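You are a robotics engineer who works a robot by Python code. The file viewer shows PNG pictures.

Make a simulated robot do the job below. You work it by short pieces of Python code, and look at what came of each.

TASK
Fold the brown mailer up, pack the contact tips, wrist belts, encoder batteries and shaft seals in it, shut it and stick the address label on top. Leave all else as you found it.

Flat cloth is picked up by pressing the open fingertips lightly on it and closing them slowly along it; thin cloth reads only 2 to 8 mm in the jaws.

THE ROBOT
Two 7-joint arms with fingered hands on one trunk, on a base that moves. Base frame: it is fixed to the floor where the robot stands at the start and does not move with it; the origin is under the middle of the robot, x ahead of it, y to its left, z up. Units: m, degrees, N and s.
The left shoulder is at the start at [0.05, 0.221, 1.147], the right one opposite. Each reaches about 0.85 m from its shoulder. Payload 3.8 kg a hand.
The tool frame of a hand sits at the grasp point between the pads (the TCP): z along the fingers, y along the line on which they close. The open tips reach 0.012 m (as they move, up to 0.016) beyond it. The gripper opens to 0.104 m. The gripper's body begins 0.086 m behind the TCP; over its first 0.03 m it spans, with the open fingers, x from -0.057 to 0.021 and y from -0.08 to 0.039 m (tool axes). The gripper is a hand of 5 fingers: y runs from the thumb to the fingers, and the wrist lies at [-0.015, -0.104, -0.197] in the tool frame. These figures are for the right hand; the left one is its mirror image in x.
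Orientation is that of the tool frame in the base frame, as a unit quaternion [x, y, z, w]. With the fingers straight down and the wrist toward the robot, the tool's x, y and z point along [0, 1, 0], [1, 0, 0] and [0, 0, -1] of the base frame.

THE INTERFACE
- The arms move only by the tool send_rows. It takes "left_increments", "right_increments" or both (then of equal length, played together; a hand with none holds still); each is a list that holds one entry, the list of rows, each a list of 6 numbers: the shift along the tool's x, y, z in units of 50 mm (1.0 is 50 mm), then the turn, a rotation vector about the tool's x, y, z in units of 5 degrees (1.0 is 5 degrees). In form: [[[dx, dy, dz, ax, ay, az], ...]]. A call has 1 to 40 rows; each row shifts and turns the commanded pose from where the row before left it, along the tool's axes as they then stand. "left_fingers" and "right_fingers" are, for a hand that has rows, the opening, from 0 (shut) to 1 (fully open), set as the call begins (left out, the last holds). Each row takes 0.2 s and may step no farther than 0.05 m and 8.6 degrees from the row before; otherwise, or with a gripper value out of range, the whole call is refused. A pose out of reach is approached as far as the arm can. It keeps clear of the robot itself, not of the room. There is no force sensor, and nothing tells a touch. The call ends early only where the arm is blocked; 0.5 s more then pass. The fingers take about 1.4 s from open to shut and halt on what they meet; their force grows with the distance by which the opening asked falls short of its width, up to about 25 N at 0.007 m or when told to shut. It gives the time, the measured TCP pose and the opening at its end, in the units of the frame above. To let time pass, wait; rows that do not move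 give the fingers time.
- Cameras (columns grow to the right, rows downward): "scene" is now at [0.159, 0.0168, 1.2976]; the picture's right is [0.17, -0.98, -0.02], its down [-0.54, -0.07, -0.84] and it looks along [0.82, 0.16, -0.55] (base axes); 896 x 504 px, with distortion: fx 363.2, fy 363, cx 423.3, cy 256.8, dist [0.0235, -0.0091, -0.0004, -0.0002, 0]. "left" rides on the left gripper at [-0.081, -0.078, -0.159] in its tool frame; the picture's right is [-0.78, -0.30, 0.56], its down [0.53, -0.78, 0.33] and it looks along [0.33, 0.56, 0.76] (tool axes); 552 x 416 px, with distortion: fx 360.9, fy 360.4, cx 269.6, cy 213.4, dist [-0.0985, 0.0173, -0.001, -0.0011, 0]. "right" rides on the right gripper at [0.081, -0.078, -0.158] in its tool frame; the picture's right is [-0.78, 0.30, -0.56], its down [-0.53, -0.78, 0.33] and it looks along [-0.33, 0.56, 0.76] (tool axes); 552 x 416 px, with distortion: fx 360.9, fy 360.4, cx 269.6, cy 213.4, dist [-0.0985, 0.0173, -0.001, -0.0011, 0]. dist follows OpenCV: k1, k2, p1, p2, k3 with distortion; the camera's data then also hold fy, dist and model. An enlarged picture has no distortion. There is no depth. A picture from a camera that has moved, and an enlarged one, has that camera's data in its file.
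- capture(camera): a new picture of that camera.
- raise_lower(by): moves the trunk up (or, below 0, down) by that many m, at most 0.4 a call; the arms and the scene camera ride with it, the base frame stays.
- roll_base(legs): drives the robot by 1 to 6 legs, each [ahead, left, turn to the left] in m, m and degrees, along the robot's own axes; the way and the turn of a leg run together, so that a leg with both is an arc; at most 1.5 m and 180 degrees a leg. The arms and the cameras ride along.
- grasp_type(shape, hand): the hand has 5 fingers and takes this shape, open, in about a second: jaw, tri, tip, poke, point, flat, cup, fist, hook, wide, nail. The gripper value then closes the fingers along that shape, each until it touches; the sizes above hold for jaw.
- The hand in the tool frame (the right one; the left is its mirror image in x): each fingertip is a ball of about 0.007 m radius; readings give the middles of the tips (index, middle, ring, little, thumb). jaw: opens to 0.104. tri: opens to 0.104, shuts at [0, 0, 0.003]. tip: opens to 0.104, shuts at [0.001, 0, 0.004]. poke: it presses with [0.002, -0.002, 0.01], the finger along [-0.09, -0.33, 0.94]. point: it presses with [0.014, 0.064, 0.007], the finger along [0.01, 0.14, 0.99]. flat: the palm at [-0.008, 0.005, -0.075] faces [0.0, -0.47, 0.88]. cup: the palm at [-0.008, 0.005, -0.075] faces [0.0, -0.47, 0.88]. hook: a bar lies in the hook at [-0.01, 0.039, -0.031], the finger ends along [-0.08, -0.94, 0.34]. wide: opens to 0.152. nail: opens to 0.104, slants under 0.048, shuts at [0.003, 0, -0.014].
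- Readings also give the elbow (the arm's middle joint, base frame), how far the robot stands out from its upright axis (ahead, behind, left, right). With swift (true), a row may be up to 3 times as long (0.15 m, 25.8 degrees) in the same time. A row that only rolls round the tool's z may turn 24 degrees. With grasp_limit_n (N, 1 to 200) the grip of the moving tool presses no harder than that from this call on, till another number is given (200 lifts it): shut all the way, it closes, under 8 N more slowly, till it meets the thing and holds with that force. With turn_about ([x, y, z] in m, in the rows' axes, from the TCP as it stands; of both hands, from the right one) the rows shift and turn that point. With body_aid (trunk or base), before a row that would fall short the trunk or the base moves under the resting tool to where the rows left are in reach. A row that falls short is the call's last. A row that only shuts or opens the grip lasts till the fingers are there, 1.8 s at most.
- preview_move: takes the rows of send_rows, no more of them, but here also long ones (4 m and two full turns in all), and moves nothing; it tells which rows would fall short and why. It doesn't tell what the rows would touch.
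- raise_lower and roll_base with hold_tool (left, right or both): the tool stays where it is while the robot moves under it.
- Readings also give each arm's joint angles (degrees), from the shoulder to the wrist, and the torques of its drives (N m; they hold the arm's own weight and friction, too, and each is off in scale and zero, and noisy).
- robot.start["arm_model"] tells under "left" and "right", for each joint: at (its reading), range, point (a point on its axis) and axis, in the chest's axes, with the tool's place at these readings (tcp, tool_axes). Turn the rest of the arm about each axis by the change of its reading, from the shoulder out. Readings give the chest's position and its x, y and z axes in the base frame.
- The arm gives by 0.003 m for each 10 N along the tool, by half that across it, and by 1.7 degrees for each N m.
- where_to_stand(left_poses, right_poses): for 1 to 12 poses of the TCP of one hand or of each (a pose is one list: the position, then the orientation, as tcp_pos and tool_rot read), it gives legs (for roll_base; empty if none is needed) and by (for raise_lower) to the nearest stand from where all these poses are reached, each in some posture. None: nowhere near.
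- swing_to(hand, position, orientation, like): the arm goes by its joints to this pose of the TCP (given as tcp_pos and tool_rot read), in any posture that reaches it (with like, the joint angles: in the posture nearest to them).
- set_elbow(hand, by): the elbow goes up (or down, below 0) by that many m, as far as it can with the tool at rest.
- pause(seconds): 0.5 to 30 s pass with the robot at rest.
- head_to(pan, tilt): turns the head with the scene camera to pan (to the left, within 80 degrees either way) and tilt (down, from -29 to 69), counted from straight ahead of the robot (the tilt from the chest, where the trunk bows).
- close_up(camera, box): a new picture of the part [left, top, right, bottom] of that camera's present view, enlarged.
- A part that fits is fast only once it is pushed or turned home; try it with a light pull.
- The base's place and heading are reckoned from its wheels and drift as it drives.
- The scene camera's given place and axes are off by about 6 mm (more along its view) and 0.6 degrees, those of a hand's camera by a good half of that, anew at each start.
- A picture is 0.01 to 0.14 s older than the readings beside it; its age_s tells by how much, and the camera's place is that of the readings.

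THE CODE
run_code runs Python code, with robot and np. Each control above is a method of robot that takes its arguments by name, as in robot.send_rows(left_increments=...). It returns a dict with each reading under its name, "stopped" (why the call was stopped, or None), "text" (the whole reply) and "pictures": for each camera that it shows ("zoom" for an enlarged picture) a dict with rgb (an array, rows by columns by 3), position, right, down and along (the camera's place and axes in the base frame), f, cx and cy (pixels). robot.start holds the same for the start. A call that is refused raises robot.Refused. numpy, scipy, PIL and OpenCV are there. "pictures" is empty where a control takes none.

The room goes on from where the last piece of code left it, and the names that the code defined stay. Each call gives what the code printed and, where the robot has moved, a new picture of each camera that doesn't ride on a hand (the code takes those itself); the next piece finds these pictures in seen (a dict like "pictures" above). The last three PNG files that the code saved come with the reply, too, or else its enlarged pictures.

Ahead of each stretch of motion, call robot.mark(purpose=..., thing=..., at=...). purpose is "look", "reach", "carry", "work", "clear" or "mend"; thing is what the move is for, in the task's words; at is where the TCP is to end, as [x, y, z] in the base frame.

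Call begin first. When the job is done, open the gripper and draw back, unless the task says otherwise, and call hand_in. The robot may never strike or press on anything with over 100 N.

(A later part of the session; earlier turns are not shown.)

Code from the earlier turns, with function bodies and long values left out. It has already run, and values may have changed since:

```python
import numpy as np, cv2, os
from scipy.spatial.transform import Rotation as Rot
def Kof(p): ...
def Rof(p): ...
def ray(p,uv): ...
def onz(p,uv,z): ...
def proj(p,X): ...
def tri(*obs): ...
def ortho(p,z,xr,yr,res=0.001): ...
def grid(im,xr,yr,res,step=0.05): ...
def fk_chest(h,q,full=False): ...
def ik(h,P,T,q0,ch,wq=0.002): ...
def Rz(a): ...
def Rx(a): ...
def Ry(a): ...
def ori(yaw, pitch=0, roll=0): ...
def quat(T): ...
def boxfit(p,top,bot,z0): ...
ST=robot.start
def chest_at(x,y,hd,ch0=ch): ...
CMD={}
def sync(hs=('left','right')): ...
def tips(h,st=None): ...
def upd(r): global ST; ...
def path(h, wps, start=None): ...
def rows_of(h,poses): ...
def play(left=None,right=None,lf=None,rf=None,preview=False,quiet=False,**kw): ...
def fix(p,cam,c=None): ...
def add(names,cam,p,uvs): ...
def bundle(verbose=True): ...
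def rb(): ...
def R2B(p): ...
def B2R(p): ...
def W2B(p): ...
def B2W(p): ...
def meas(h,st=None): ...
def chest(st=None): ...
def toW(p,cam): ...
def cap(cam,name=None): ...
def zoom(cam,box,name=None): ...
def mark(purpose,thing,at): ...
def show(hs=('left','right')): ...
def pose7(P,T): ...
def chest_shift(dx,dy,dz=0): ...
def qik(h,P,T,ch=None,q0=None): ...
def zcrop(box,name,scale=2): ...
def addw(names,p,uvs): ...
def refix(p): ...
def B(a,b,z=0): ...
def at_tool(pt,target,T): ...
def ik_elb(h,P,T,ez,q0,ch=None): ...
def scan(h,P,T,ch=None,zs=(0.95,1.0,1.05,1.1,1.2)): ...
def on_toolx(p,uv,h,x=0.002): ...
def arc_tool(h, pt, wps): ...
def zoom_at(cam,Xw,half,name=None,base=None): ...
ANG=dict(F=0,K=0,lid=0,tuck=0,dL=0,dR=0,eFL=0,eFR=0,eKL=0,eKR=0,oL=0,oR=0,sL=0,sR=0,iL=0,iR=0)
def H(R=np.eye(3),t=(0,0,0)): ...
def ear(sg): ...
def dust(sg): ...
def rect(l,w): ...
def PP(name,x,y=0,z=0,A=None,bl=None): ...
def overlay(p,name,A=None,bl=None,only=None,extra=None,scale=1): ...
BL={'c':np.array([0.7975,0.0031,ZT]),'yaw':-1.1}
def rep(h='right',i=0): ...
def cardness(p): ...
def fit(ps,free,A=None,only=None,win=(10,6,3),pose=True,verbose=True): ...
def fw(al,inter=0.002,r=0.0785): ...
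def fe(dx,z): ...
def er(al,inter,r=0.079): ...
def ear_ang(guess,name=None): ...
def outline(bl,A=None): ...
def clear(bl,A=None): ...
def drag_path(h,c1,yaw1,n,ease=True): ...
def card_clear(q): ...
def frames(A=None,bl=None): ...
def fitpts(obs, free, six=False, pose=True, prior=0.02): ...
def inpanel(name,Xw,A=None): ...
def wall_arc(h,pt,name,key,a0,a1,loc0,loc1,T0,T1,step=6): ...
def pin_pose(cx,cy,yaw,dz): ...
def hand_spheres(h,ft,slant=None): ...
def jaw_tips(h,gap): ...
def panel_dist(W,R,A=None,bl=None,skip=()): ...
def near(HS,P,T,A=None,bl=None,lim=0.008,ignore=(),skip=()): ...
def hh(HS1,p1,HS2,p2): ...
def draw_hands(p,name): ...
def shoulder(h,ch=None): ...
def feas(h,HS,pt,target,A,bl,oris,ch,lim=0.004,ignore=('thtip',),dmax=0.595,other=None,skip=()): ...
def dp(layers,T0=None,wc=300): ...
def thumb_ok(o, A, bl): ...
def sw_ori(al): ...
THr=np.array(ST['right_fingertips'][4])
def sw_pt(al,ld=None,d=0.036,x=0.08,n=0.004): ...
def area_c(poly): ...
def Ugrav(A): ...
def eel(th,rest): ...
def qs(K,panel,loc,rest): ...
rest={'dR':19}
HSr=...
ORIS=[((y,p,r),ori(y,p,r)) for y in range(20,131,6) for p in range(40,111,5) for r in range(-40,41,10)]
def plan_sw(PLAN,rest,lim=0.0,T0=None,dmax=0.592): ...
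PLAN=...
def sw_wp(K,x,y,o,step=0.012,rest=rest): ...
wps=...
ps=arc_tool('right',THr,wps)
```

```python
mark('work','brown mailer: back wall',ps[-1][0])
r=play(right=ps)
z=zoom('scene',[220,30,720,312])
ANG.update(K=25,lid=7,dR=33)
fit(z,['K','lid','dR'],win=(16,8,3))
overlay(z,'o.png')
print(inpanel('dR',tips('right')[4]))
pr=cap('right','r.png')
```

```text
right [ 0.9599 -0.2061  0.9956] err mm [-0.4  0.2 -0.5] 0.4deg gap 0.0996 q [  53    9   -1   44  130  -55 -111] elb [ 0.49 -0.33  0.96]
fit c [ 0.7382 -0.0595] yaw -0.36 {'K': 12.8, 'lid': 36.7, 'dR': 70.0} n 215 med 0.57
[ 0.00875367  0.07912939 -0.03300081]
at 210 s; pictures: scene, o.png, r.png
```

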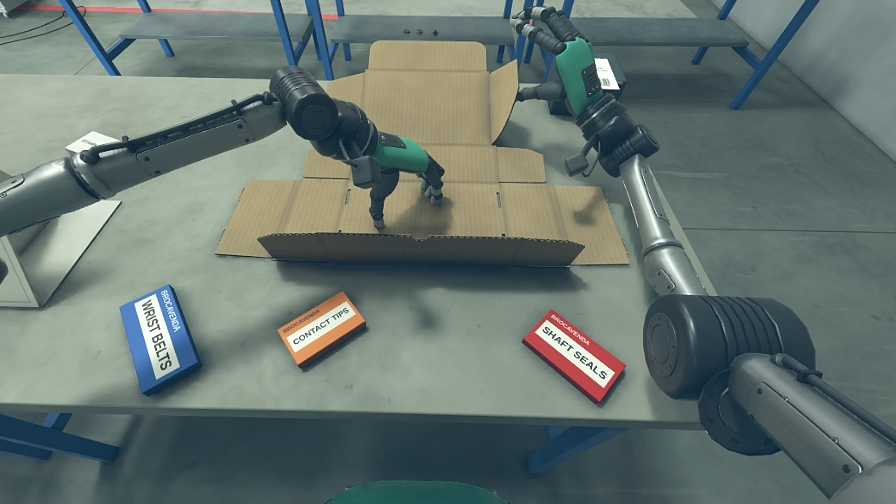

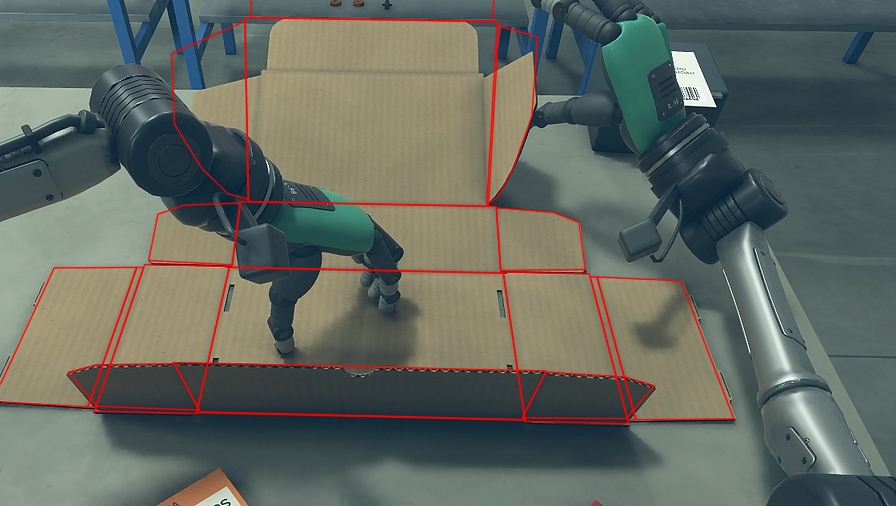

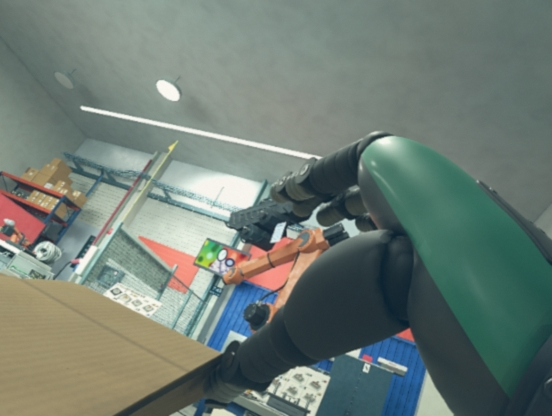

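```python
ANG.update(K=12,lid=6,dR=65)
fit(z,['K','lid','dR'],win=(10,6,3))
overlay(z,'o.png')
print(inpanel('dR',tips('right')[4]),inpanel('lid',tips('right')[4]))
z2=zoom_at('scene',np.array([0.96,-0.2,0.93]),45,'z.png')
z3=zoom('right',[100,270,300,416],'r.png')
```

```text
fit c [ 0.7383 -0.0602] yaw -0.35 {'K': 12.0, 'lid': 7.4, 'dR': 58.1} n 228 med 0.57
[ 0.05017539  0.07001724 -0.0079481 ] [ 0.07001724 -0.15127171  0.03838927]
at 210 s; pictures: o.png, z.png, r.png
```

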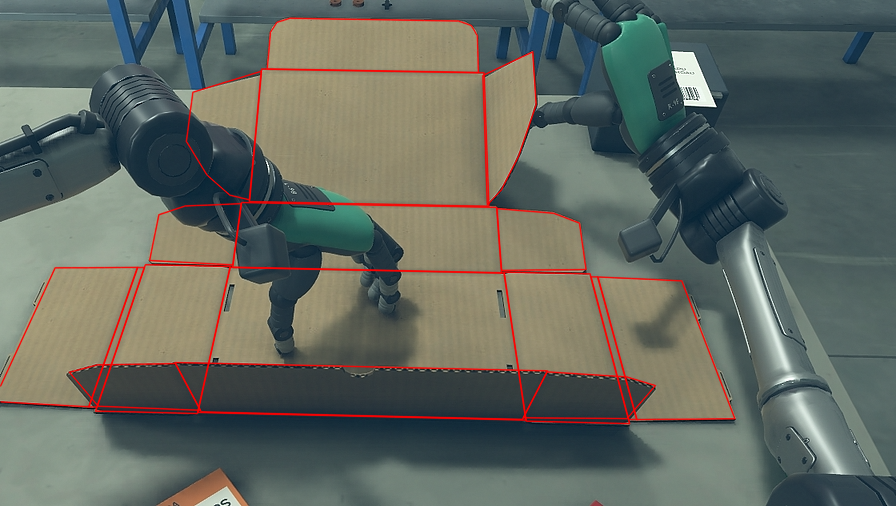

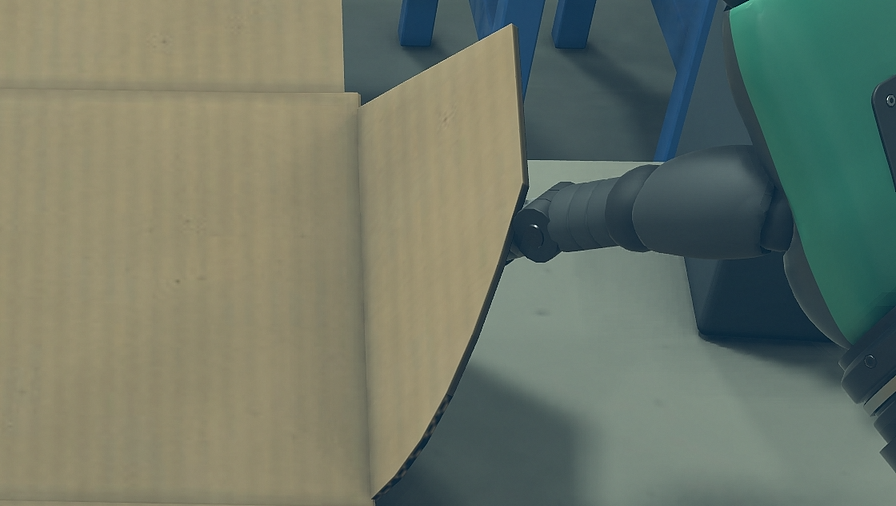

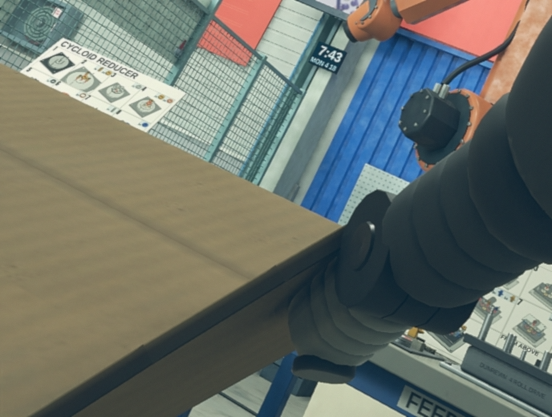

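```python
am=robot.start['arm_model']['right']
print([j['range'] for j in am['joints']] if 'joints' in am else am)
def oz(psi,dip,tw):
    # z_tool at azimuth psi, dipping by dip; tw>0 turns the fingers' side from up to the right
    return ori(psi,90-dip,0)@Rz(tw)
print(oz(44,11,0).round(2),oz(44,11,40)[:,1].round(2))
```

```text
{'at': [11.47, 114.19, 30.14, 126.88, 102.88, -73.58, 47.97], 'range': [[-66.0, 170.0], [-23.0, 147.0], [-147.0, 147.0], [2.0, 144.0], [-164.0, 164.0], [-115.0, 115.0], [-172.0, 172.0]], 'point': [[0.0397, -0.152, 0.0002], [0.0397, -0.2211, 0.0002], [0.0326, -0.301, 0.0354], [0.0382, -0.4814, 0.1359], [0.1184, -0.4246, 0.1832], [0.2642, -0.2657, 0.2403], [0.3032, -0.2658, 0.2015]], 'axis': [[0.0, -1.0, 0.0], [-0.98, 0.0, -0.1991], [-0.0816, -0.9122, 0.4015], [-0.6492, 0.3543, 0.6731], [0.6539, 0.7121, 0.2558], [0.5235, -0.6699, 0.5265], [0.7088, -0.0005, -0.7054]], 'slides': [False, False, False, False, False, False, False], 'tcp': [0.3955, -0.2508, 0.0598], 'tool_axes': [[0.0007, 1.0, -0.0001], [0.9899, -0.0007, 0.1415], [0.1415, -0.0002, -0.9899]]}
[[-0.69  0.14  0.71]
 [ 0.72  0.13  0.68]
 [ 0.    0.98 -0.19]] [ 0.55 -0.36  0.75]
at 210 s; pictures: none, as the robot has not moved
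```

```python
OR2=[((p,d,t),oz(p,d,t)) for p in range(25,126,5) for d in range(-10,61,5) for t in range(-20,111,10)]
def dp2(layers,T0=None,wc=100):
    prev=None;back=[]
    for L in layers:
        Rs=Rot.from_matrix(np.array([o[0][1] for o in L])).as_quat();c=np.array([max(0,0.010-o[1])*wc*10 for o in L])
        if prev is None:
            cost=c+(0 if T0 is None else (np.degrees(2*np.arccos(np.clip(abs(Rs@Rot.from_matrix(T0).as_quat()),0,1))))**2/60);back.append(None)
        else:
            D=np.degrees(2*np.arccos(np.clip(abs(Rs@prev[0].T),0,1)))**2/30+prev[1][None];back.append(D.argmin(1));cost=D.min(1)+c
        prev=(Rs,cost)
    i=int(np.argmin(prev[1]));out=[]
    for L,b in zip(layers[::-1],back[::-1]):
        out.append(L[i]);i=b[i] if b is not None else None
    return out[::-1]
def plan2(h,HS,pt,items,oris,T0=None,lim=0.002,dmax=0.598,ch=None,ignore=('thtip',),other=None,skip=()):
    layers=[]
    for A,X in items:
        L=feas(h,HS,pt,X,A,BL,oris,ch or chest(),lim=-0.02,dmax=dmax,ignore=ignore,other=other,skip=skip)
        b=max(l[1] for l in L);L=[l for l in L if l[1]>min(lim,b-0.002)];layers.append(L)
    o=dp2(layers,T0);q=ST[h+'_joint angles']
    for (A,X),l,L in zip(items,o,layers):
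        T=l[0][1];P=at_tool(pt,X,T);q,e,ea,pts=ik(h,P,T,q,ch or chest())
        print({k:round(v) for k,v in A.items()},len(L),l[0][0],X.round(3),near(HS,P,T,A,lim=0.005,ignore=ignore,skip=skip),'dw %.3f'%np.linalg.norm(P+T@HS[1][0]-shoulder(h,ch)),q.round(0),'e %.3f'%e,'ez %.2f'%pts[3][2])
    return o
it1=[]
for K in (22,34,46,58):
    A={'K':K,'lid':8,'dR':58};it1.append((A,PP('lid',0.072,-0.151,0.038,A)))
o1=plan2('right',HSr,THr,it1,OR2,CMD['right'][1],ignore=('thtip','thip'))
it2=[]
for K,x,ld in ((22,0.04,1),(35,0.04,3),(50,0.035,4),(65,0.03,5),(80,0.022,6),(95,0.015,7),(115,0.01,9),(135,0.008,12)):
    A={'K':K,'lid':ld,'dR':37};it2.append((A,PP('lid',x,-0.115,-0.009,A)))
o2=plan2('right',HSr,THr,it2,OR2)
```

```text
{'K': 22, 'lid': 8, 'dR': 58} 1427 (45, 10, 0) [ 0.939 -0.212  0.96 ] {} dw 0.580 [  49.   10.   -2.   54.  129.  -53. -106.] e 0.000 ez 0.95
{'K': 34, 'lid': 8, 'dR': 58} 1771 (45, 10, 0) [ 0.916 -0.212  0.983] {} dw 0.551 [ 43.  13.  -3.  66. 128. -47. -99.] e 0.000 ez 0.93
{'K': 46, 'lid': 8, 'dR': 58} 2033 (45, 10, 0) [ 0.889 -0.212  1.   ] {} dw 0.521 [ 38.  15.  -3.  78. 127. -43. -94.] e 0.000 ez 0.92
{'K': 58, 'lid': 8, 'dR': 58} 2218 (45, 10, 0) [ 0.859 -0.212  1.011] {} dw 0.489 [ 32.  18.  -3.  88. 126. -39. -89.] e 0.000 ez 0.91
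{'K': 22, 'lid': 1, 'dR': 37} 21 (35, 60, 90) [ 0.937 -0.176  0.899] {'thip-lid': 0, 'thip-dR': -1} dw 0.561 [  58.  -23.   21.   63.  136.   62. -120.] e 0.000 ez 0.99
{'K': 35, 'lid': 3, 'dR': 37} 44 (35, 55, 90) [ 0.925 -0.176  0.925] {'thip-lid': 0, 'thip-dR': -1, 'th-dR': 5} dw 0.535 [  53.  -23.   17.   73.  142.   64. -122.] e 0.000 ez 0.98
{'K': 50, 'lid': 4, 'dR': 37} 96 (85, 15, 110) [ 0.901 -0.176  0.946] {'thip-lid': 4, 'thip-dR': -2} dw 0.592 [  83.  -16.   85.   44.  164.   73. -172.] e 0.006 ez 1.08
{'K': 65, 'lid': 5, 'dR': 37} 61 (95, 15, 110) [ 0.875 -0.176  0.959] {'thip-dR': 1} dw 0.596 [  84.  -10.   83.   35.  164.   81. -172.] e 0.010 ez 1.08
{'K': 80, 'lid': 6, 'dR': 37} 163 (105, 20, 110) [ 0.846 -0.176  0.962] {'thip-dR': 5} dw 0.597 [  88.    7.   77.    2.  164.   75. -172.] e 0.014 ez 1.10
{'K': 95, 'lid': 7, 'dR': 37} 647 (110, 20, 110) [ 0.821 -0.176  0.958] {} dw 0.589 [  88.    6.   76.    2.  164.   81. -172.] e 0.019 ez 1.10
{'K': 115, 'lid': 9, 'dR': 37} 1377 (110, 20, 110) [ 0.79  -0.176  0.947] {} dw 0.562 [  87.    7.   76.    2.  164.   84. -172.] e 0.031 ez 1.10
{'K': 135, 'lid': 12, 'dR': 37} 2102 (105, 20, 100) [ 0.764 -0.175  0.93 ] {} dw 0.529 [  86.    7.   78.    2.  164.   85. -172.] e 0.051 ez 1.09
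at 210 s; pictures: none, as the robot has not moved
```

```python
def clr(HS,P,T,A,bl=None,soft=(('th','dR'),('thip','dR'),('thip','lid'),('thip','eKR'),('th','eKR')),ignore=('thtip',)):
    N,Q,R=HS;d=panel_dist(P+Q@T.T,R,A,bl,());hard=1;sf=1;wn=None
    N=np.array(N)
    for k,v in d.items():
        for n in set(N):
            if n in ignore: continue
            x=v[N==n].min()
            if (n,k) in soft: sf=min(sf,x)
            elif x<hard: hard=x;wn=n+'-'+k
    return hard,sf,wn
sh=shoulder('right')
for A,X in it2:
    print(A)
    for tw in (0,20,40,60,80):
        best=None
        for psi in range(30,111,5):
            for dip in range(0,56,5):
                T=oz(psi,dip,tw);P=at_tool(THr,X,T);dw=np.linalg.norm(P+T@HSr[1][0]-sh)
                if dw>0.598: continue
                hd,sf,wn=clr(HSr,P,T,A);sc=min(hd,0.008)+0.5*min(sf,0.002)
                if best is None or sc>best[0]: best=(sc,psi,dip,round(hd*1000),round(sf*1000),wn,round(dw,3))
        print('   ',tw,best[1:] if best else None)
```

```text
{'K': 22, 'lid': 1, 'dR': 37}
    0 (50, 20, 12, -7, 'wrist-iR', np.float64(0.598))
    20 (55, 45, 9, -9, 'f3-dR', np.float64(0.586))
    40 (55, 15, -4, -3, 'wrist-iR', np.float64(0.591))
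    60 (30, 30, 8, -9, 'th-lid', np.float64(0.521))
    80 (30, 55, 13, -2, 'palm-dR', np.float64(0.546))
{'K': 35, 'lid': 3, 'dR': 37}
    0 (55, 15, 10, -5, 'f3-dR', np.float64(0.598))
    20 (50, 10, -4, -6, 'f2-dR', np.float64(0.578))
    40 (65, 20, -3, -6, 'f0-dR', np.float64(0.593))
    60 (65, 10, 13, -2, 'wrist-iR', np.float64(0.589))
    80 (70, 5, 9, -2, 'wrist-iR', np.float64(0.597))
{'K': 50, 'lid': 4, 'dR': 37}
    0 (30, 5, 4, -9, 'f3-dR', np.float64(0.521))
    20 (65, 10, -10, -1, 'f1-dR', np.float64(0.592))
    40 (65, 10, 8, -2, 'f0tip-lid', np.float64(0.576))
    60 (75, 5, 17, 0, 'wrist-iR', np.float64(0.598))
    80 (75, 0, 13, -1, 'wrist-iR', np.float64(0.59))
{'K': 65, 'lid': 5, 'dR': 37}
    0 (60, 0, -7, -1, 'f1-dR', np.float64(0.577))
    20 (65, 0, -2, -1, 'f0tip-dR', np.float64(0.578))
    40 (80, 10, 19, 1, 'thip-K', np.float64(0.595))
    60 (85, 10, 19, 1, 'th-lid', np.float64(0.595))
    80 (90, 10, 20, 2, 'th-lid', np.float64(0.598))
{'K': 80, 'lid': 6, 'dR': 37}
    0 (80, 15, -8, 4, 'f0-dR', np.float64(0.595))
    20 (80, 5, 11, 2, 'thip-K', np.float64(0.592))
    40 (85, 0, 8, 2, 'wrist-table', np.float64(0.597))
    60 (90, 0, 11, 3, 'thip-K', np.float64(0.597))
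    80 (90, 0, 13, 2, 'thip-K', np.float64(0.582))
{'K': 95, 'lid': 7, 'dR': 37}
    0 (75, 15, 9, 2, 'thip-K', np.float64(0.555))
    20 (80, 15, 9, 2, 'thip-K', np.float64(0.557))
    40 (85, 10, 8, 2, 'thip-K', np.float64(0.563))
    60 (90, 5, 8, 3, 'thip-K', np.float64(0.568))
    80 (90, 5, 9, 2, 'thip-K', np.float64(0.554))
{'K': 115, 'lid': 9, 'dR': 37}
    0 (55, 55, 9, 2, 'th-lid', np.float64(0.453))
    20 (65, 45, 12, 2, 'th-lid', np.float64(0.46))
    40 (70, 45, 13, 2, 'th-lid', np.float64(0.458))
    60 (75, 35, 14, 2, 'thip-K', np.float64(0.462))
    80 (75, 45, 14, 2, 'th-lid', np.float64(0.447))
{'K': 135, 'lid': 12, 'dR': 37}
    0 (45, 40, 12, 3, 'th-lid', np.float64(0.4))
    20 (35, 55, 12, 2, 'th-lid', np.float64(0.378))
    40 (40, 55, 12, 3, 'th-lid', np.float64(0.377))
    60 (30, 55, 11, 2, 'th-lid', np.float64(0.368))
    80 (30, 55, 11, 3, 'th-lid', np.float64(0.373))
at 210 s; pictures: none, as the robot has not moved
```

```python
def wp1(K,o,step=0.012,ld=8,loc=(0.072,-0.150,0.038),dr=58):
    A={'K':K,'lid':ld,'dR':dr};X=PP('lid',*loc,A);T=oz(*o);P=at_tool(THr,X,T)
    global _q
    _q,e,ea,pts=ik('right',P,T,_q,chest())
    print(K,X.round(3),clr(HSr,P,T,A),'dw %.3f'%np.linalg.norm(P+T@HSr[1][0]-sh),_q.round(0),'%.3f'%e,pts[3].round(2))
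    return (X,T,step,5)
_q=np.array(ST['right_joint angles'])
w1=[wp1(20,(46,11,4)),wp1(30,(50,10,15)),wp1(40,(55,10,28))]
w1b=[wp1(50,(60,10,42)),wp1(61,(64,10,53)),wp1(72,(67,10,60))]
ps=arc_tool('right',THr,w1);print(len(ps))
mark('work','brown mailer: back wall',ps[-1][0])
r=play(right=ps)
z=zoom('scene',[220,0,720,282])
ANG.update(K=38,lid=10,dR=60)
fit(z,['K','lid','dR'],win=(10,6,3))
overlay(z,'o.png')
print(inpanel('dR',tips('right')[4]),inpanel('lid',tips('right')[4]))
```

```text
20 [ 0.943 -0.211  0.956] (np.float64(0.03803870538766768), np.float64(0.005686456034316544), 'wrist-iR') dw 0.584 [  50.   10.   -2.   52.  130.  -51. -103.] 0.000 [ 0.48 -0.33  0.95]
30 [ 0.924 -0.211  0.976] (np.float64(0.04324267971420265), np.float64(0.0049103379087018315), 'f1tip-dR') dw 0.566 [ 46.  13.  -4.  60. 131. -45. -88.] 0.000 [ 0.47 -0.35  0.94]
40 [ 0.903 -0.211  0.992] (np.float64(0.04042388643626291), np.float64(0.004249256464297977), 'f0tip-dR') dw 0.546 [ 43.  18.  -8.  69. 132. -36. -70.] 0.000 [ 0.45 -0.37  0.94]
50 [ 0.879 -0.211  1.004] (np.float64(0.041189907639279585), np.float64(0.003776931090740268), 'f0tip-dR') dw 0.524 [ 41.  26. -15.  76. 133. -27. -51.] 0.000 [ 0.44 -0.4   0.94]
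61 [ 0.851 -0.211  1.012] (np.float64(0.04923122342821795), np.float64(0.0035817342191535088), 'f0tip-dR') dw 0.499 [ 40.  37. -23.  85. 136. -19. -34.] 0.000 [ 0.42 -0.45  0.96]
72 [ 0.822 -0.211  1.015] (np.float64(0.0627316455411177), np.float64(0.0037942358525777614), 'f0tip-lid') dw 0.475 [ 38.  45. -28.  92. 139. -14. -25.] 0.000 [ 0.4  -0.48  0.97]
8
right [ 0.9277 -0.2203  1.0415] err mm [-1.3  0.9  0.3] 0.3deg gap 0.0976 q [ 43  17  -6  69 129 -37 -69] elb [ 0.45 -0.36  0.93]
fit c [ 0.7384 -0.0614] yaw -0.41 {'K': 34.4, 'lid': 9.6, 'dR': 58.9} n 124 med 0.59
[0.05843932 0.06996261 0.00264999] [ 0.06996261 -0.14592878  0.05140195]
at 212 s; pictures: scene, o.png
```

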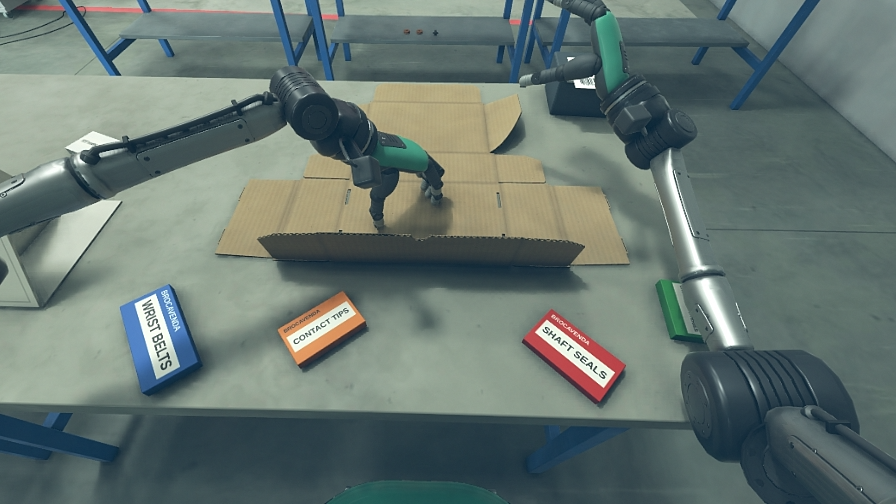

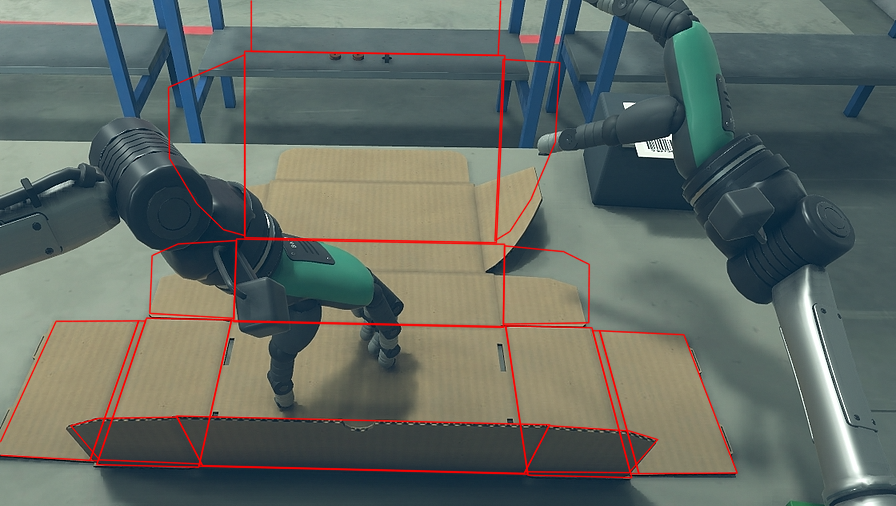

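```python
ANG.update(K=0,lid=0,dR=42)
fit(z,['K','lid','dR','F'],win=(10,6,3))
overlay(z,'o.png')
z2=zoom_at('scene',np.array([0.96,-0.2,0.88]),55,'z.png')
```

```text
fit c [ 0.7384 -0.0595] yaw -0.41 {'K': 0.0, 'lid': 0.2, 'dR': 33.6, 'F': 78.7} n 211 med 0.51
at 212 s; pictures: o.png, z.png
```

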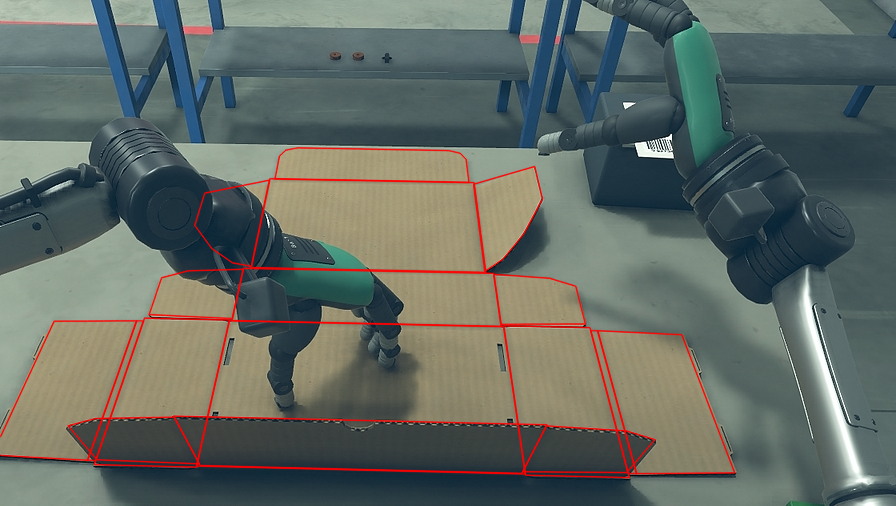

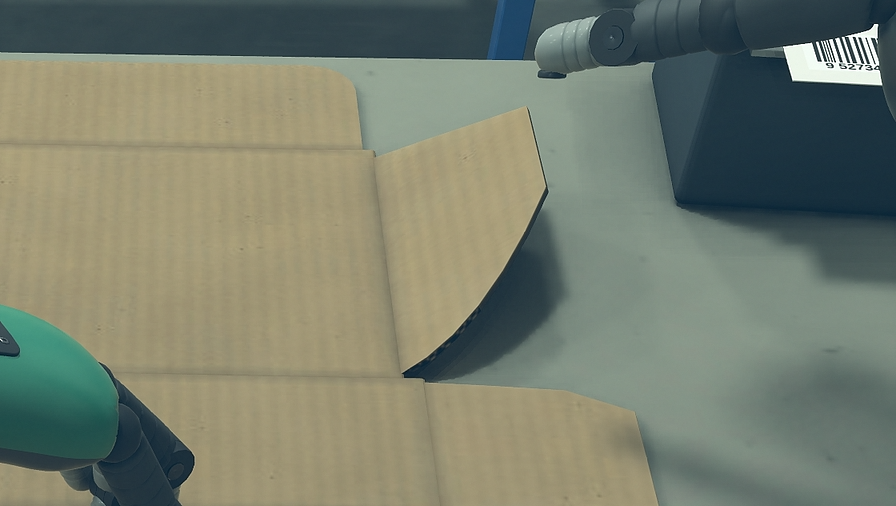

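```python
def flapT(A,phi,th=None):
    # pinch on the right dust flap: fingers outside; z_tool lies in the flap, phi from the lid's length towards the flap's hinge
    A=dict(A); 
    if th is not None: A['dR']=th
    F=frames(A)['dR'];u=-F[:3,0];v=F[:3,1];y=-F[:3,2]
    z=np.cos(np.radians(phi))*v+np.sin(np.radians(phi))*u
    return np.c_[np.cross(y,z),y,z]
F=frames({'dR':70,'K':0,'lid':0})['dR'];print(F.round(3))
FL=(0.049,0.068,0.0015)
HSl=hand_spheres('left',jaw_tips('left',0.079))
HSs=hand_spheres('right',jaw_tips('right',0.003))
def chk(h,HS,P,T,A,lim=0.006,ignore=(),other=None,tag=''):
    global _q
    _q,e,ea,pts=ik(h,P,T,_q,chest())
    print(tag,np.round(P,3),near(HS,P,T,A,lim=lim,ignore=ignore),'dw %.3f'%np.linalg.norm(P+T@HS[1][0]-shoulder(h)),_q.round(0),'%.3f'%e,pts[3].round(2),hh(HS,(P,T),*other) if other else '')
_q=np.array([60,10,0,40,130,60,20.])
Lp=meas('left');print(Lp[0])
for K,ld,phi in ((0,0,48),(15,4,55),(30,7,64),(45,9,76),(60,10,90),(75,11,104),(90,12,118),(103,13,130)):
    A={'K':K,'lid':ld,'dR':70};T=flapT(A,phi);P=PP('dR',*FL,A)
    chk('right',HSs,P,T,A,ignore=('thtip','f0tip','f1tip','f2tip','f3tip'),other=(HSl,Lp),tag=K);print('     z',T[:,2].round(2),'left',near(HSl,*Lp,A,lim=0.012,skip=('base','table')))
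```

```text
[[-0.002  1.     0.007  0.902]
 [-0.342 -0.007  0.94  -0.179]
 [ 0.94   0.     0.342  0.861]
 [ 0.     0.     0.     1.   ]]
[ 0.74878655 -0.03577475  0.8744    ]
0 [ 0.97  -0.195  0.908] {} dw 0.582 [ 62.  -9. -14.  53. 156.  81. -54.] 0.000 [ 0.52 -0.23  1.  ] ('wrist', 'palm', 95)
     z [ 0.67  0.25 -0.7 ] left {'f0tip-table': 4, 'f1tip-table': 4, 'f2tip-table': 8, 'thtip-table': 3}
15 [ 0.948 -0.194  0.948] {} dw 0.527 [ 50.  -5. -17.  76. 153.  79. -54.] 0.000 [ 0.48 -0.25  0.95] ('wrist', 'palm', 86)
     z [ 0.79  0.27 -0.54] left {'f0tip-table': 4, 'f1tip-table': 4, 'f2tip-table': 8, 'thtip-table': 3}
30 [ 0.918 -0.194  0.98 ] {} dw 0.476 [ 41.  -2. -20.  91. 151.  76. -54.] 0.000 [ 0.45 -0.26  0.92] ('flange', 'palm', 92)
     z [ 0.86  0.3  -0.41] left {'f0tip-table': 4, 'f1tip-table': 4, 'f2tip-table': 8, 'thtip-table': 3}
45 [ 0.881 -0.194  1.   ] {} dw 0.430 [ 34.   2. -22. 104. 150.  75. -56.] 0.000 [ 0.42 -0.28  0.9 ] ('wrist', 'cam', 85)
     z [ 0.88  0.33 -0.34] left {'f0tip-table': 4, 'f1tip-table': 4, 'f2tip-table': 8, 'thtip-table': 3}
60 [ 0.841 -0.194  1.011] {} dw 0.389 [ 29.   6. -24. 114. 148.  76. -58.] 0.000 [ 0.4  -0.3   0.88] ('wrist', 'cam', 81)
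     z [ 0.89  0.34 -0.32] left {'f0tip-table': 4, 'f1tip-table': 4, 'f2tip-table': 8, 'thtip-table': 3}
75 [ 0.801 -0.193  1.01 ] {} dw 0.352 [ 22.  10. -27. 122. 143.  75. -58.] 0.000 [ 0.36 -0.32  0.87] ('wrist', 'cam', 84)
     z [ 0.9   0.33 -0.3 ] left {'f3tip-K': 12, 'f0tip-table': 4, 'f1tip-table': 4, 'f2tip-table': 8, 'thtip-table': 3}
90 [ 0.762 -0.193  0.998] {} dw 0.326 [ 15.  14. -31. 128. 135.  74. -55.] 0.000 [ 0.33 -0.34  0.87] ('wrist', 'cam', 95)
     z [ 0.91  0.3  -0.29] left {'f2-K': 11, 'f3-K': 6, 'f3tip-K': 5, 'palm-lid': 7, 'f3-lid': 10, 'f0tip-table': 4, 'f1tip-table': 4, 'f2tip-table': 8, 'thtip-table': 3}
103 [ 0.732 -0.193  0.98 ] {} dw 0.316 [  9.  18. -35. 130. 125.  73. -50.] 0.000 [ 0.3  -0.35  0.86] ('cam', 'cam', 95)
     z [ 0.93  0.26 -0.26] left {'palm-K': 4, 'f2-K': -2, 'f3-K': -7, 'f3tip-K': -1, 'wrist-lid': -14, 'flange-lid': -2, 'palm-lid': -17, 'f2-lid': 0, 'f3-lid': -9, 'wrist-tuck': -13, 'wrist-dL': -14, 'flange-dL': 7, 'f0tip-table': 4, 'f1tip-table': 4, 'f2tip-table': 8, 'thtip-table': 3}
at 212 s; pictures: none, as the robot has not moved
```

```python
A105={'K':105,'lid':18,'dR':70}
Rend=[(PP('dR',*FL,A),flapT(A,phi)) for A,phi in (({'K':75,'lid':11,'dR':70},104),({'K':90,'lid':12,'dR':70},118),({'K':105,'lid':13,'dR':70},130))]
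ftl=jaw_tips('left',0.079);res=[]
for a in (-0.04,-0.03,-0.02,-0.01):
  for b in (0.0,0.02,0.04):
    for yaw in (-90,-80,-70,-60):
      for roll in (10,15,20,25,30):
        T=ori(yaw,0,roll);zz=(ftl@T.T)[:,2]-np.array([.007,.007,.007,.007,.008]);P=B(a,b,0.003-zz.min())
        N,Q,R=HSl;d=panel_dist(P+Q@T.T,R,A105,None,('base','table'));m=min((v.min(),k) for k,v in d.items() if k not in('table','base'))
        h2=min(hh(HSl,(P,T),HSs,p)[2] for p in Rend);dw=np.linalg.norm(P+T@Q[0]-shoulder('left'))
        res.append((round(min(m[0]*1000,h2-25),1),m[1],a,b,yaw,roll,h2,round(dw,3),round((zz[4]-zz[:4].min())*1000,1)))
for r_ in sorted(res,reverse=True)[:14]: print(r_)
```

```text
(np.float64(23.5), 'F', -0.01, 0.04, -90, 30, 96, np.float64(0.394), np.float64(2.9))
(np.float64(23.5), 'F', -0.01, 0.02, -90, 30, 79, np.float64(0.398), np.float64(2.9))
(np.float64(22.7), 'tuck', -0.01, 0.0, -90, 30, 62, np.float64(0.403), np.float64(2.9))
(np.float64(22.3), 'tuck', -0.01, 0.04, -80, 25, 99, np.float64(0.394), np.float64(2.4))
(np.float64(21.8), 'F', -0.01, 0.04, -80, 30, 98, np.float64(0.381), np.float64(2.9))
(np.float64(21.8), 'F', -0.01, 0.02, -80, 30, 79, np.float64(0.387), np.float64(2.9))
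(np.float64(21.8), 'F', -0.01, 0.0, -80, 30, 61, np.float64(0.393), np.float64(2.9))
(np.float64(21.7), 'tuck', -0.02, 0.04, -90, 25, 95, np.float64(0.398), np.float64(2.4))
(np.float64(21.3), 'F', -0.02, 0.04, -70, 20, 95, np.float64(0.387), np.float64(2.0))
(np.float64(21.3), 'F', -0.02, 0.02, -70, 20, 76, np.float64(0.393), np.float64(2.0))
(np.float64(21.3), 'F', -0.02, 0.0, -70, 20, 58, np.float64(0.399), np.float64(2.0))
(np.float64(20.7), 'F', -0.02, 0.04, -80, 25, 98, np.float64(0.384), np.float64(2.4))
(np.float64(20.7), 'F', -0.02, 0.02, -80, 25, 79, np.float64(0.389), np.float64(2.4))
(np.float64(20.7), 'F', -0.02, 0.0, -80, 25, 60, np.float64(0.395), np.float64(2.4))
at 212 s; pictures: none, as the robot has not moved
```

```python
A0={'K':0,'lid':0,'dR':33.6}
def scoop(P0,T0,P1,T1,g0):
    for s in np.linspace(0,1,8):
        g=g0+(0.003-g0)*s;P=P0+(P1-P0)*s;T=T0@Rot.from_rotvec(Rot.from_matrix(T0.T@T1).as_rotvec()*s).as_matrix()
        N,Q,R=hand_spheres('right',jaw_tips('right',g));W=P+Q@T.T
        for th in np.arange(33.6,100,0.5):
            A={'K':0,'lid':0,'dR':th};d=panel_dist(W,R,A,None,())['dR'];Fi=np.linalg.inv(frames(A)['dR']);L=(W@Fi[:3,:3].T+Fi[:3,3])
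            m=np.array([n[0]=='f' and n!='flange' for n in N])
            ins=[(L[i,2]>0 and N[i].endswith('tip') and d[i]<abs(L[i,2])-R[i]+0.002) for i in range(len(N))]
            if d[m].min()>-0.0005 and not (np.array(ins)&m).any(): break
        i=np.where(m)[0][d[m].argmin()]
        print('g %.3f th %.0f'%(g,th),N[i],L[i].round(3),'%.0f'%(d[i]*1000),near((N,Q,R),P,T,A,lim=0.005,skip=('dR',)))
G={'K':0,'lid':0,'dR':72};Tg=flapT(G,48);Pg=PP('dR',*FL,G)
Tp=flapT(G,48,th=76);Pp=Pg+[0,-0.002,-0.005]
scoop(Pp,Tp,Pg,Tg,0.10)
HSo=hand_spheres('right',jaw_tips('right',0.10))
for s in (0.1,0.06,0.04,0.02,0.01,0):
    P=Pp+s*np.array([-0.55,-0.25,0.8]);print(s,near(HSo,P,Tp,A0,lim=0.012))
```

```text
g 0.100 th 34 f0tip [ 0.076  0.075 -0.015] 8 {'f2tip-table': 4}
g 0.086 th 34 f0tip [ 0.071  0.075 -0.01 ] 1 {}
g 0.072 th 37 f0tip [ 0.066  0.075 -0.008] -0 {}
g 0.058 th 43 f0tip [ 0.061  0.075 -0.008] -0 {}
g 0.045 th 49 f0tip [ 0.057  0.075 -0.008] -0 {}
g 0.031 th 57 f0tip [ 0.053  0.075 -0.008] -0 {}
g 0.017 th 65 f0tip [ 0.051  0.075 -0.008] -0 {}
g 0.003 th 73 f3tip [ 0.031  0.027 -0.008] -0 {}
0.1 {}
0.06 {}
0.04 {}
0.02 {'f0tip-dR': 12}
0.01 {'f0tip-dR': 8}
0 {'f0-dR': 8, 'f0tip-dR': 8, 'f2tip-table': 4, 'f3tip-table': 5}
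at 212 s; pictures: none, as the robot has not moved
```

```python
def trace(h,ps,q0=None,every=2,HS=None,A=None,other=None,ignore=()):
    q=np.array(ST[h+'_joint angles'] if q0 is None else q0,float)
    for i,(P,T) in enumerate(ps):
        q,e,ea,pts=ik(h,P,T,q,chest())
        if i%every==every-1 or i==len(ps)-1:
            print(i,np.round(P,3),q.round(0),'e %.3f'%e,'elb',pts[3].round(2),near(HS,P,T,A,lim=0.006,ignore=ignore) if HS else '',hh(HS,(P,T),*other) if other else '',('card %.3f'%card_clear(q)) if h=='left' else '')
    return q
sync(['right'])
apR=path('right',[(Pp+0.09*np.array([-0.55,-0.25,0.8]),Tp,0.03,8),(Pp+0.02*np.array([-0.55,-0.25,0.8]),Tp,0.025),(Pp,Tp,0.01)])
SWP=[(0,0,48),(15,4,55),(30,7,64),(45,9,76),(60,10,90),(75,11,104),(90,12,118),(103,13,130)]
def swp(K0,K1,step=5):
    out=[];S=np.array(SWP,float)
    for K in np.linspace(K0,K1,int(np.ceil(abs(K1-K0)/step))+1)[1:]:
        A={'K':K,'lid':np.interp(K,S[:,0],S[:,1]),'dR':72};out.append((PP('dR',*FL,A),flapT(A,np.interp(K,S[:,0],S[:,2]))))
    return out
q=trace('right',apR,HS=HSo,A=A0,every=3)
trace('right',swp(0,103),q,every=3)
print(ST['right_joint angles'])
for ez in (1.0,1.05):
    q1,e,ea,pts=ik_elb('right',*CMD['right'],ez,np.array(ST['right_joint angles']));print('--',ez,q1.round(0))
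    q=trace('right',apR,q1,every=30);trace('right',swp(0,103),q,every=4)
```

```text
2 [ 0.926 -0.22   1.027] [ 37.  29. -24.  88. 134.   3. -52.] e 0.000 elb [ 0.42 -0.41  0.93] {}  
5 [ 0.925 -0.219  1.013] [ 41.  31. -34.  97. 157.  38. -59.] e 0.000 elb [ 0.43 -0.42  0.94] {}  
8 [ 0.923 -0.218  0.999] [ 45.  21. -33.  97. 163.  66. -62.] e 0.000 elb [ 0.46 -0.37  0.94] {}  
11 [ 0.922 -0.218  0.985] [ 53.   9. -30.  87. 164.  88. -60.] e 0.000 elb [ 0.49 -0.31  0.96] {}  
14 [ 0.933 -0.212  0.957] [ 60.   1. -26.  70. 164.  95. -55.] e 0.000 elb [ 0.51 -0.27  0.99] {}  
17 [ 0.963 -0.198  0.914] [ 64.  -3. -27.  55. 163.  85. -50.] e 0.000 elb [ 0.52 -0.25  1.01] {}  
19 [ 0.97  -0.195  0.904] [ 65.  -4. -27.  50. 162.  83. -49.] e 0.000 elb [ 0.53 -0.25  1.01] {'f2tip-table': 4, 'f3tip-table': 5}  
2 [ 0.949 -0.193  0.948] [ 54.   2. -28.  74. 161.  83. -47.] e 0.000 elb [ 0.5  -0.28  0.96]   
5 [ 0.919 -0.193  0.979] [ 46.   7. -30.  90. 158.  81. -45.] e 0.000 elb [ 0.47 -0.3   0.94]   
8 [ 0.883 -0.192  1.   ] [ 41.  11. -31. 102. 155.  81. -46.] e 0.000 elb [ 0.44 -0.32  0.92]   
11 [ 0.844 -0.192  1.01 ] [ 36.  15. -33. 112. 153.  83. -47.] e 0.000 elb [ 0.42 -0.34  0.91]   
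14 [ 0.804 -0.192  1.01 ] [ 30.  19. -36. 121. 148.  84. -47.] e 0.000 elb [ 0.4  -0.36  0.9 ]   
17 [ 0.766 -0.191  1.   ] [ 25.  23. -40. 127. 140.  85. -45.] e 0.000 elb [ 0.37 -0.38  0.89]   
20 [ 0.732 -0.191  0.98 ] [ 19.  27. -45. 129. 130.  85. -41.] e 0.000 elb [ 0.34 -0.4   0.89]   
[42.6, 16.7, -6.5, 68.8, 128.8, -37.1, -69.0]
-- 1.0 [ 47.  30. -27.  69. 164. -30. -88.]
19 [ 0.97  -0.195  0.904] [ 62. -13. -10.  50. 145.  79. -56.] e 0.000 elb [ 0.51 -0.21  1.01]   
3 [ 0.94  -0.193  0.959] [ 46. -10. -13.  80. 145.  76. -58.] e 0.000 elb [ 0.47 -0.22  0.94]   
7 [ 0.895 -0.192  0.994] [ 35.  -7. -17.  98. 144.  73. -60.] e 0.000 elb [ 0.43 -0.24  0.9 ]   
11 [ 0.844 -0.192  1.01 ] [ 27.  -3. -21. 112. 142.  73. -63.] e 0.000 elb [ 0.39 -0.26  0.88]   
15 [ 0.791 -0.192  1.008] [ 17.   2. -25. 123. 136.  72. -62.] e 0.000 elb [ 0.34 -0.28  0.86]   
19 [ 0.743 -0.191  0.988] [  7.   8. -31. 129. 124.  69. -56.] e 0.000 elb [ 0.29 -0.31  0.86]   
20 [ 0.732 -0.191  0.98 ] [  5.   9. -32. 129. 120.  69. -53.] e 0.000 elb [ 0.28 -0.31  0.86]   
-- 1.05 [ 47.  30. -27.  69. 164. -30. -88.]
19 [ 0.97  -0.195  0.904] [ 62. -13. -10.  50. 145.  79. -56.] e 0.000 elb [ 0.51 -0.21  1.01]   
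3 [ 0.94  -0.193  0.959] [ 46. -10. -13.  80. 145.  76. -58.] e 0.000 elb [ 0.47 -0.22  0.94]   
7 [ 0.895 -0.192  0.994] [ 35.  -7. -17.  98. 144.  73. -60.] e 0.000 elb [ 0.43 -0.24  0.9 ]   
11 [ 0.844 -0.192  1.01 ] [ 27.  -3. -21. 112. 142.  73. -63.] e 0.000 elb [ 0.39 -0.26  0.88]   
15 [ 0.791 -0.192  1.008] [ 17.   2. -25. 123. 136.  72. -62.] e 0.000 elb [ 0.34 -0.28  0.86]   
19 [ 0.743 -0.191  0.988] [  7.   8. -31. 129. 124.  69. -56.] e 0.000 elb [ 0.29 -0.31  0.86]   
20 [ 0.732 -0.191  0.98 ] [  5.   9. -32. 129. 120.  69. -53.] e 0.000 elb [ 0.28 -0.31  0.86]
at 212 s; pictures: none, as the robot has not moved
```

```python
SWP=[(0,0,48),(15,4,62),(30,7,78),(45,9,94),(60,10,108),(75,11,120),(90,12,130),(103,13,138)]
q=trace('right',apR,every=30)
trace('right',swp(0,103),q,every=2)
TL=ori(-70,0,20);zz=(ftl@TL.T)[:,2]-np.array([.007,.007,.007,.007,.008]);print(zz.round(4))
TL=ori(-70,-1.2,20);zz=(ftl@TL.T)[:,2]-np.array([.007,.007,.007,.007,.008]);print(zz.round(4))
print((tips('left')-meas('left')[0])@meas('left')[1], tips('left'))
```

```text
19 [ 0.97  -0.195  0.904] [ 65.  -4. -27.  50. 162.  83. -49.] e 0.000 elb [ 0.53 -0.25  1.01]   
1 [ 0.957 -0.193  0.936] [ 59.  -1. -25.  65. 164.  85. -52.] e 0.000 elb [ 0.51 -0.26  0.99]   
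3 [ 0.94  -0.193  0.959] [ 56.   1. -25.  76. 164.  87. -56.] e 0.000 elb [ 0.5  -0.28  0.97]   
5 [ 0.919 -0.193  0.979] [ 52.   3. -25.  85. 164.  90. -59.] e 0.000 elb [ 0.49 -0.29  0.96]   
7 [ 0.895 -0.192  0.994] [ 50.   5. -26.  93. 164.  93. -62.] e 0.000 elb [ 0.48 -0.3   0.95]   
9 [ 0.87  -0.192  1.005] [ 47.   7. -27. 101. 163.  95. -64.] e 0.000 elb [ 0.47 -0.31  0.94]   
11 [ 0.844 -0.192  1.01 ] [ 44.  10. -29. 108. 162.  97. -65.] e 0.000 elb [ 0.46 -0.32  0.93]   
13 [ 0.818 -0.192  1.012] [ 40.  12. -31. 115. 159.  98. -65.] e 0.000 elb [ 0.44 -0.33  0.92]   
15 [ 0.791 -0.192  1.008] [ 35.  15. -34. 121. 154.  97. -63.] e 0.000 elb [ 0.42 -0.34  0.9 ]   
17 [ 0.766 -0.191  1.   ] [ 30.  19. -38. 126. 148.  96. -59.] e 0.000 elb [ 0.4  -0.36  0.9 ]   
19 [ 0.743 -0.191  0.988] [ 25.  23. -42. 130. 141.  93. -54.] e 0.000 elb [ 0.37 -0.38  0.89]   
20 [ 0.732 -0.191  0.98 ] [ 23.  24. -44. 130. 136.  92. -51.] e 0.000 elb [ 0.36 -0.38  0.89]   
[-0.0128 -0.007   0.0026  0.0205 -0.0108]
[-0.0138 -0.008   0.0016  0.0195 -0.0098]
[[-0.0063  0.0476  0.0041]
 [ 0.0117  0.0471  0.0036]
 [ 0.0277  0.0483 -0.0007]
 [ 0.0431  0.049  -0.0141]
 [ 0.0005 -0.0491  0.0031]] [[ 0.76881349 -0.07944736  0.8706737 ]
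 [ 0.78378381 -0.06944786  0.87130587]
 [ 0.79792242 -0.0619386   0.87573764]
 [ 0.81118572 -0.05429363  0.88925982]
 [ 0.72313076  0.00605808  0.87086949]]
at 212 s; pictures: none, as the robot has not moved
```

```python
TL=ori(-70,1.0,20);PL=B(-0.02,0.0,0);PL[2]=0.874
P0=meas('left')[0]
apL=path('left',[(P0+[0,0,0.004],None,0.009),(P0+[-0.006,-0.004,0.016],None,0.015),(PL+[0,0,0.014],TL,0.012,5),(PL+[0,0,0.002],TL,0.006),(PL-[0,0,0.012],TL,0.004)])
trace('left',apL,every=4,HS=HSl,A=A0,ignore=('thtip','f0tip','f1tip'))
mark('reach','brown mailer: dust flap, to raise the back wall',Pp)
r=play(left=apL,right=apR,rf=0.97)
z=zoom('scene',[220,0,720,282],'z.png')
fit(z,['dR','F'],win=(6,3))
for t in tips('right'): print(inpanel('dR',t).round(4))
pr=cap('right','r.png')
```

```text
3 [ 0.738 -0.044  0.89 ] [ 78.  39. -76. 102.  71. -57.   0.] e 0.000 elb [0.5  0.32 1.07] {}  card 0.196
7 [ 0.718 -0.059  0.888] [ 77.  40. -80. 113.  54. -55.   0.] e 0.000 elb [0.5  0.32 1.07] {}  card 0.196
11 [ 0.718 -0.059  0.869] [ 76.  40. -81. 112.  52. -53.   1.] e 0.000 elb [0.5  0.32 1.06] {}  card 0.194
13 [ 0.718 -0.059  0.862] [ 75.  40. -81. 111.  51. -53.   1.] e 0.000 elb [0.5  0.32 1.06] {'f0-base': 0, 'f1-base': 6, 'f2tip-base': 2, 'thip-base': 4, 'f0-table': 3, 'f2tip-table': 5}  card 0.194
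left [ 0.7192 -0.0603  0.8742] err mm [ 0.7 -0.9 12.2] 0.9deg gap 0.0801 q [ 77  40 -82 112  51 -53   2] elb [0.5  0.32 1.06]
right [ 0.9709 -0.1956  0.9029] err mm [ 1.  -0.7 -0.7] 0.3deg gap 0.0962 q [ 65  -4 -27  49 162  82 -48] elb [ 0.53 -0.25  1.01]
fit c [ 0.7379 -0.0588] yaw -0.50 {'dR': 34.1, 'F': 78.8} n 115 med 0.54
[ 0.0746  0.0768 -0.0155]
[ 0.0674  0.0645 -0.0249]
[ 0.0615  0.0492 -0.0313]
[ 0.0626  0.0261 -0.0278]
[-0.0027  0.0719  0.0671]
at 217 s; pictures: scene, z.png, r.png
```

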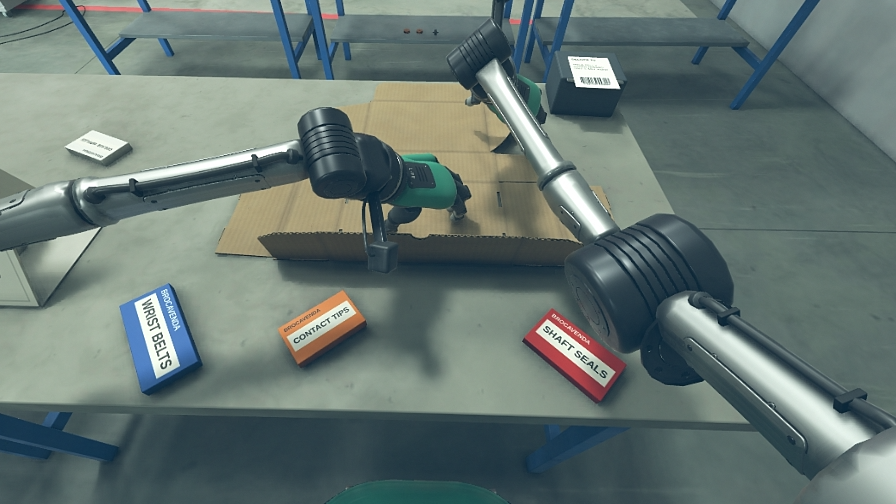

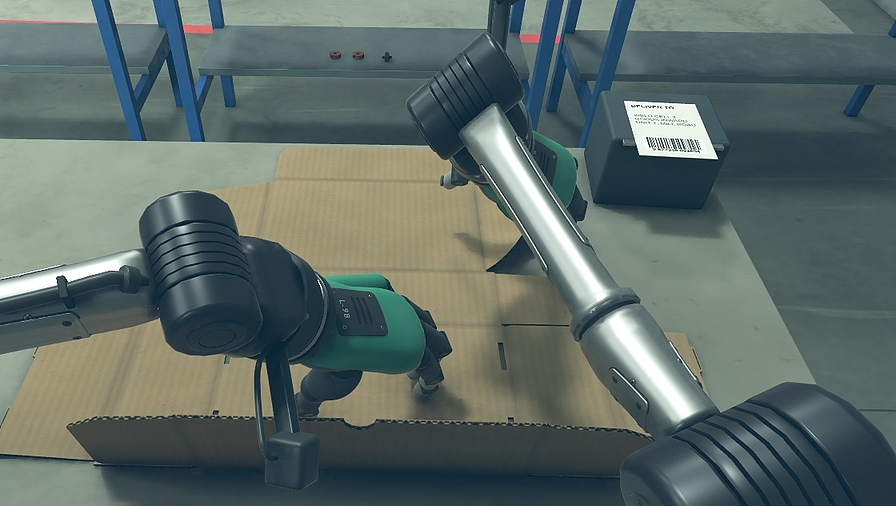

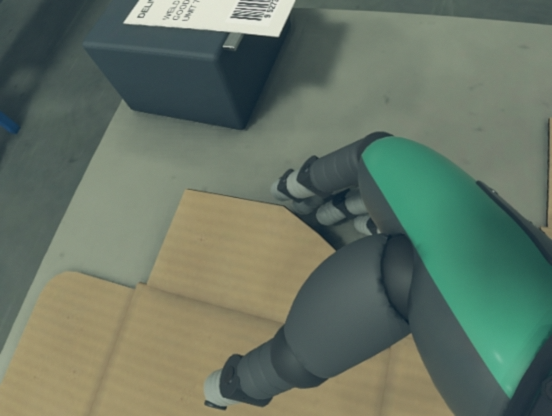

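```python
Pg=PP('dR',*FL,G);Tg=flapT(G,48)
ps=path('right',[(Pp+[0,0.003,0.0005],Tp,0.002),(Pp+[0,0.003,0.001],Tp,0.001),(Pg,Tg,0.001,1)])
print(len(ps))
mark('reach','brown mailer: dust flap, to raise the back wall',Pg)
r=play(right=ps+[ps[-1]]*2,rf=0.0,grasp_limit_n=20)
pr=cap('right','r.png')
z=zoom('scene',[220,0,720,282])
ANG.update(dR=70)
fit(z,['F','K','lid'],win=(6,3))
overlay(z,'o.png')
for t in tips('right'): print(inpanel('dR',t).round(4))
```

```text
8
right [ 0.9695 -0.1932  0.9078] err mm [ 0.3 -0.6 -0.8] 0.4deg gap 0.0608 q [ 64  -4 -25  52 164  83 -49] elb [ 0.53 -0.25  1.01]
fit c [ 0.7389 -0.059 ] yaw -0.38 {'F': 78.3, 'K': -4.3, 'lid': 6.0} n 133 med 0.52
[ 0.055   0.0755 -0.0506]
[ 0.0429  0.0625 -0.0347]
[ 0.0353  0.0471 -0.0264]
[ 0.0344  0.0282 -0.0243]
[0.0484 0.0709 0.0286]
at 221 s; pictures: scene, r.png, o.png
```

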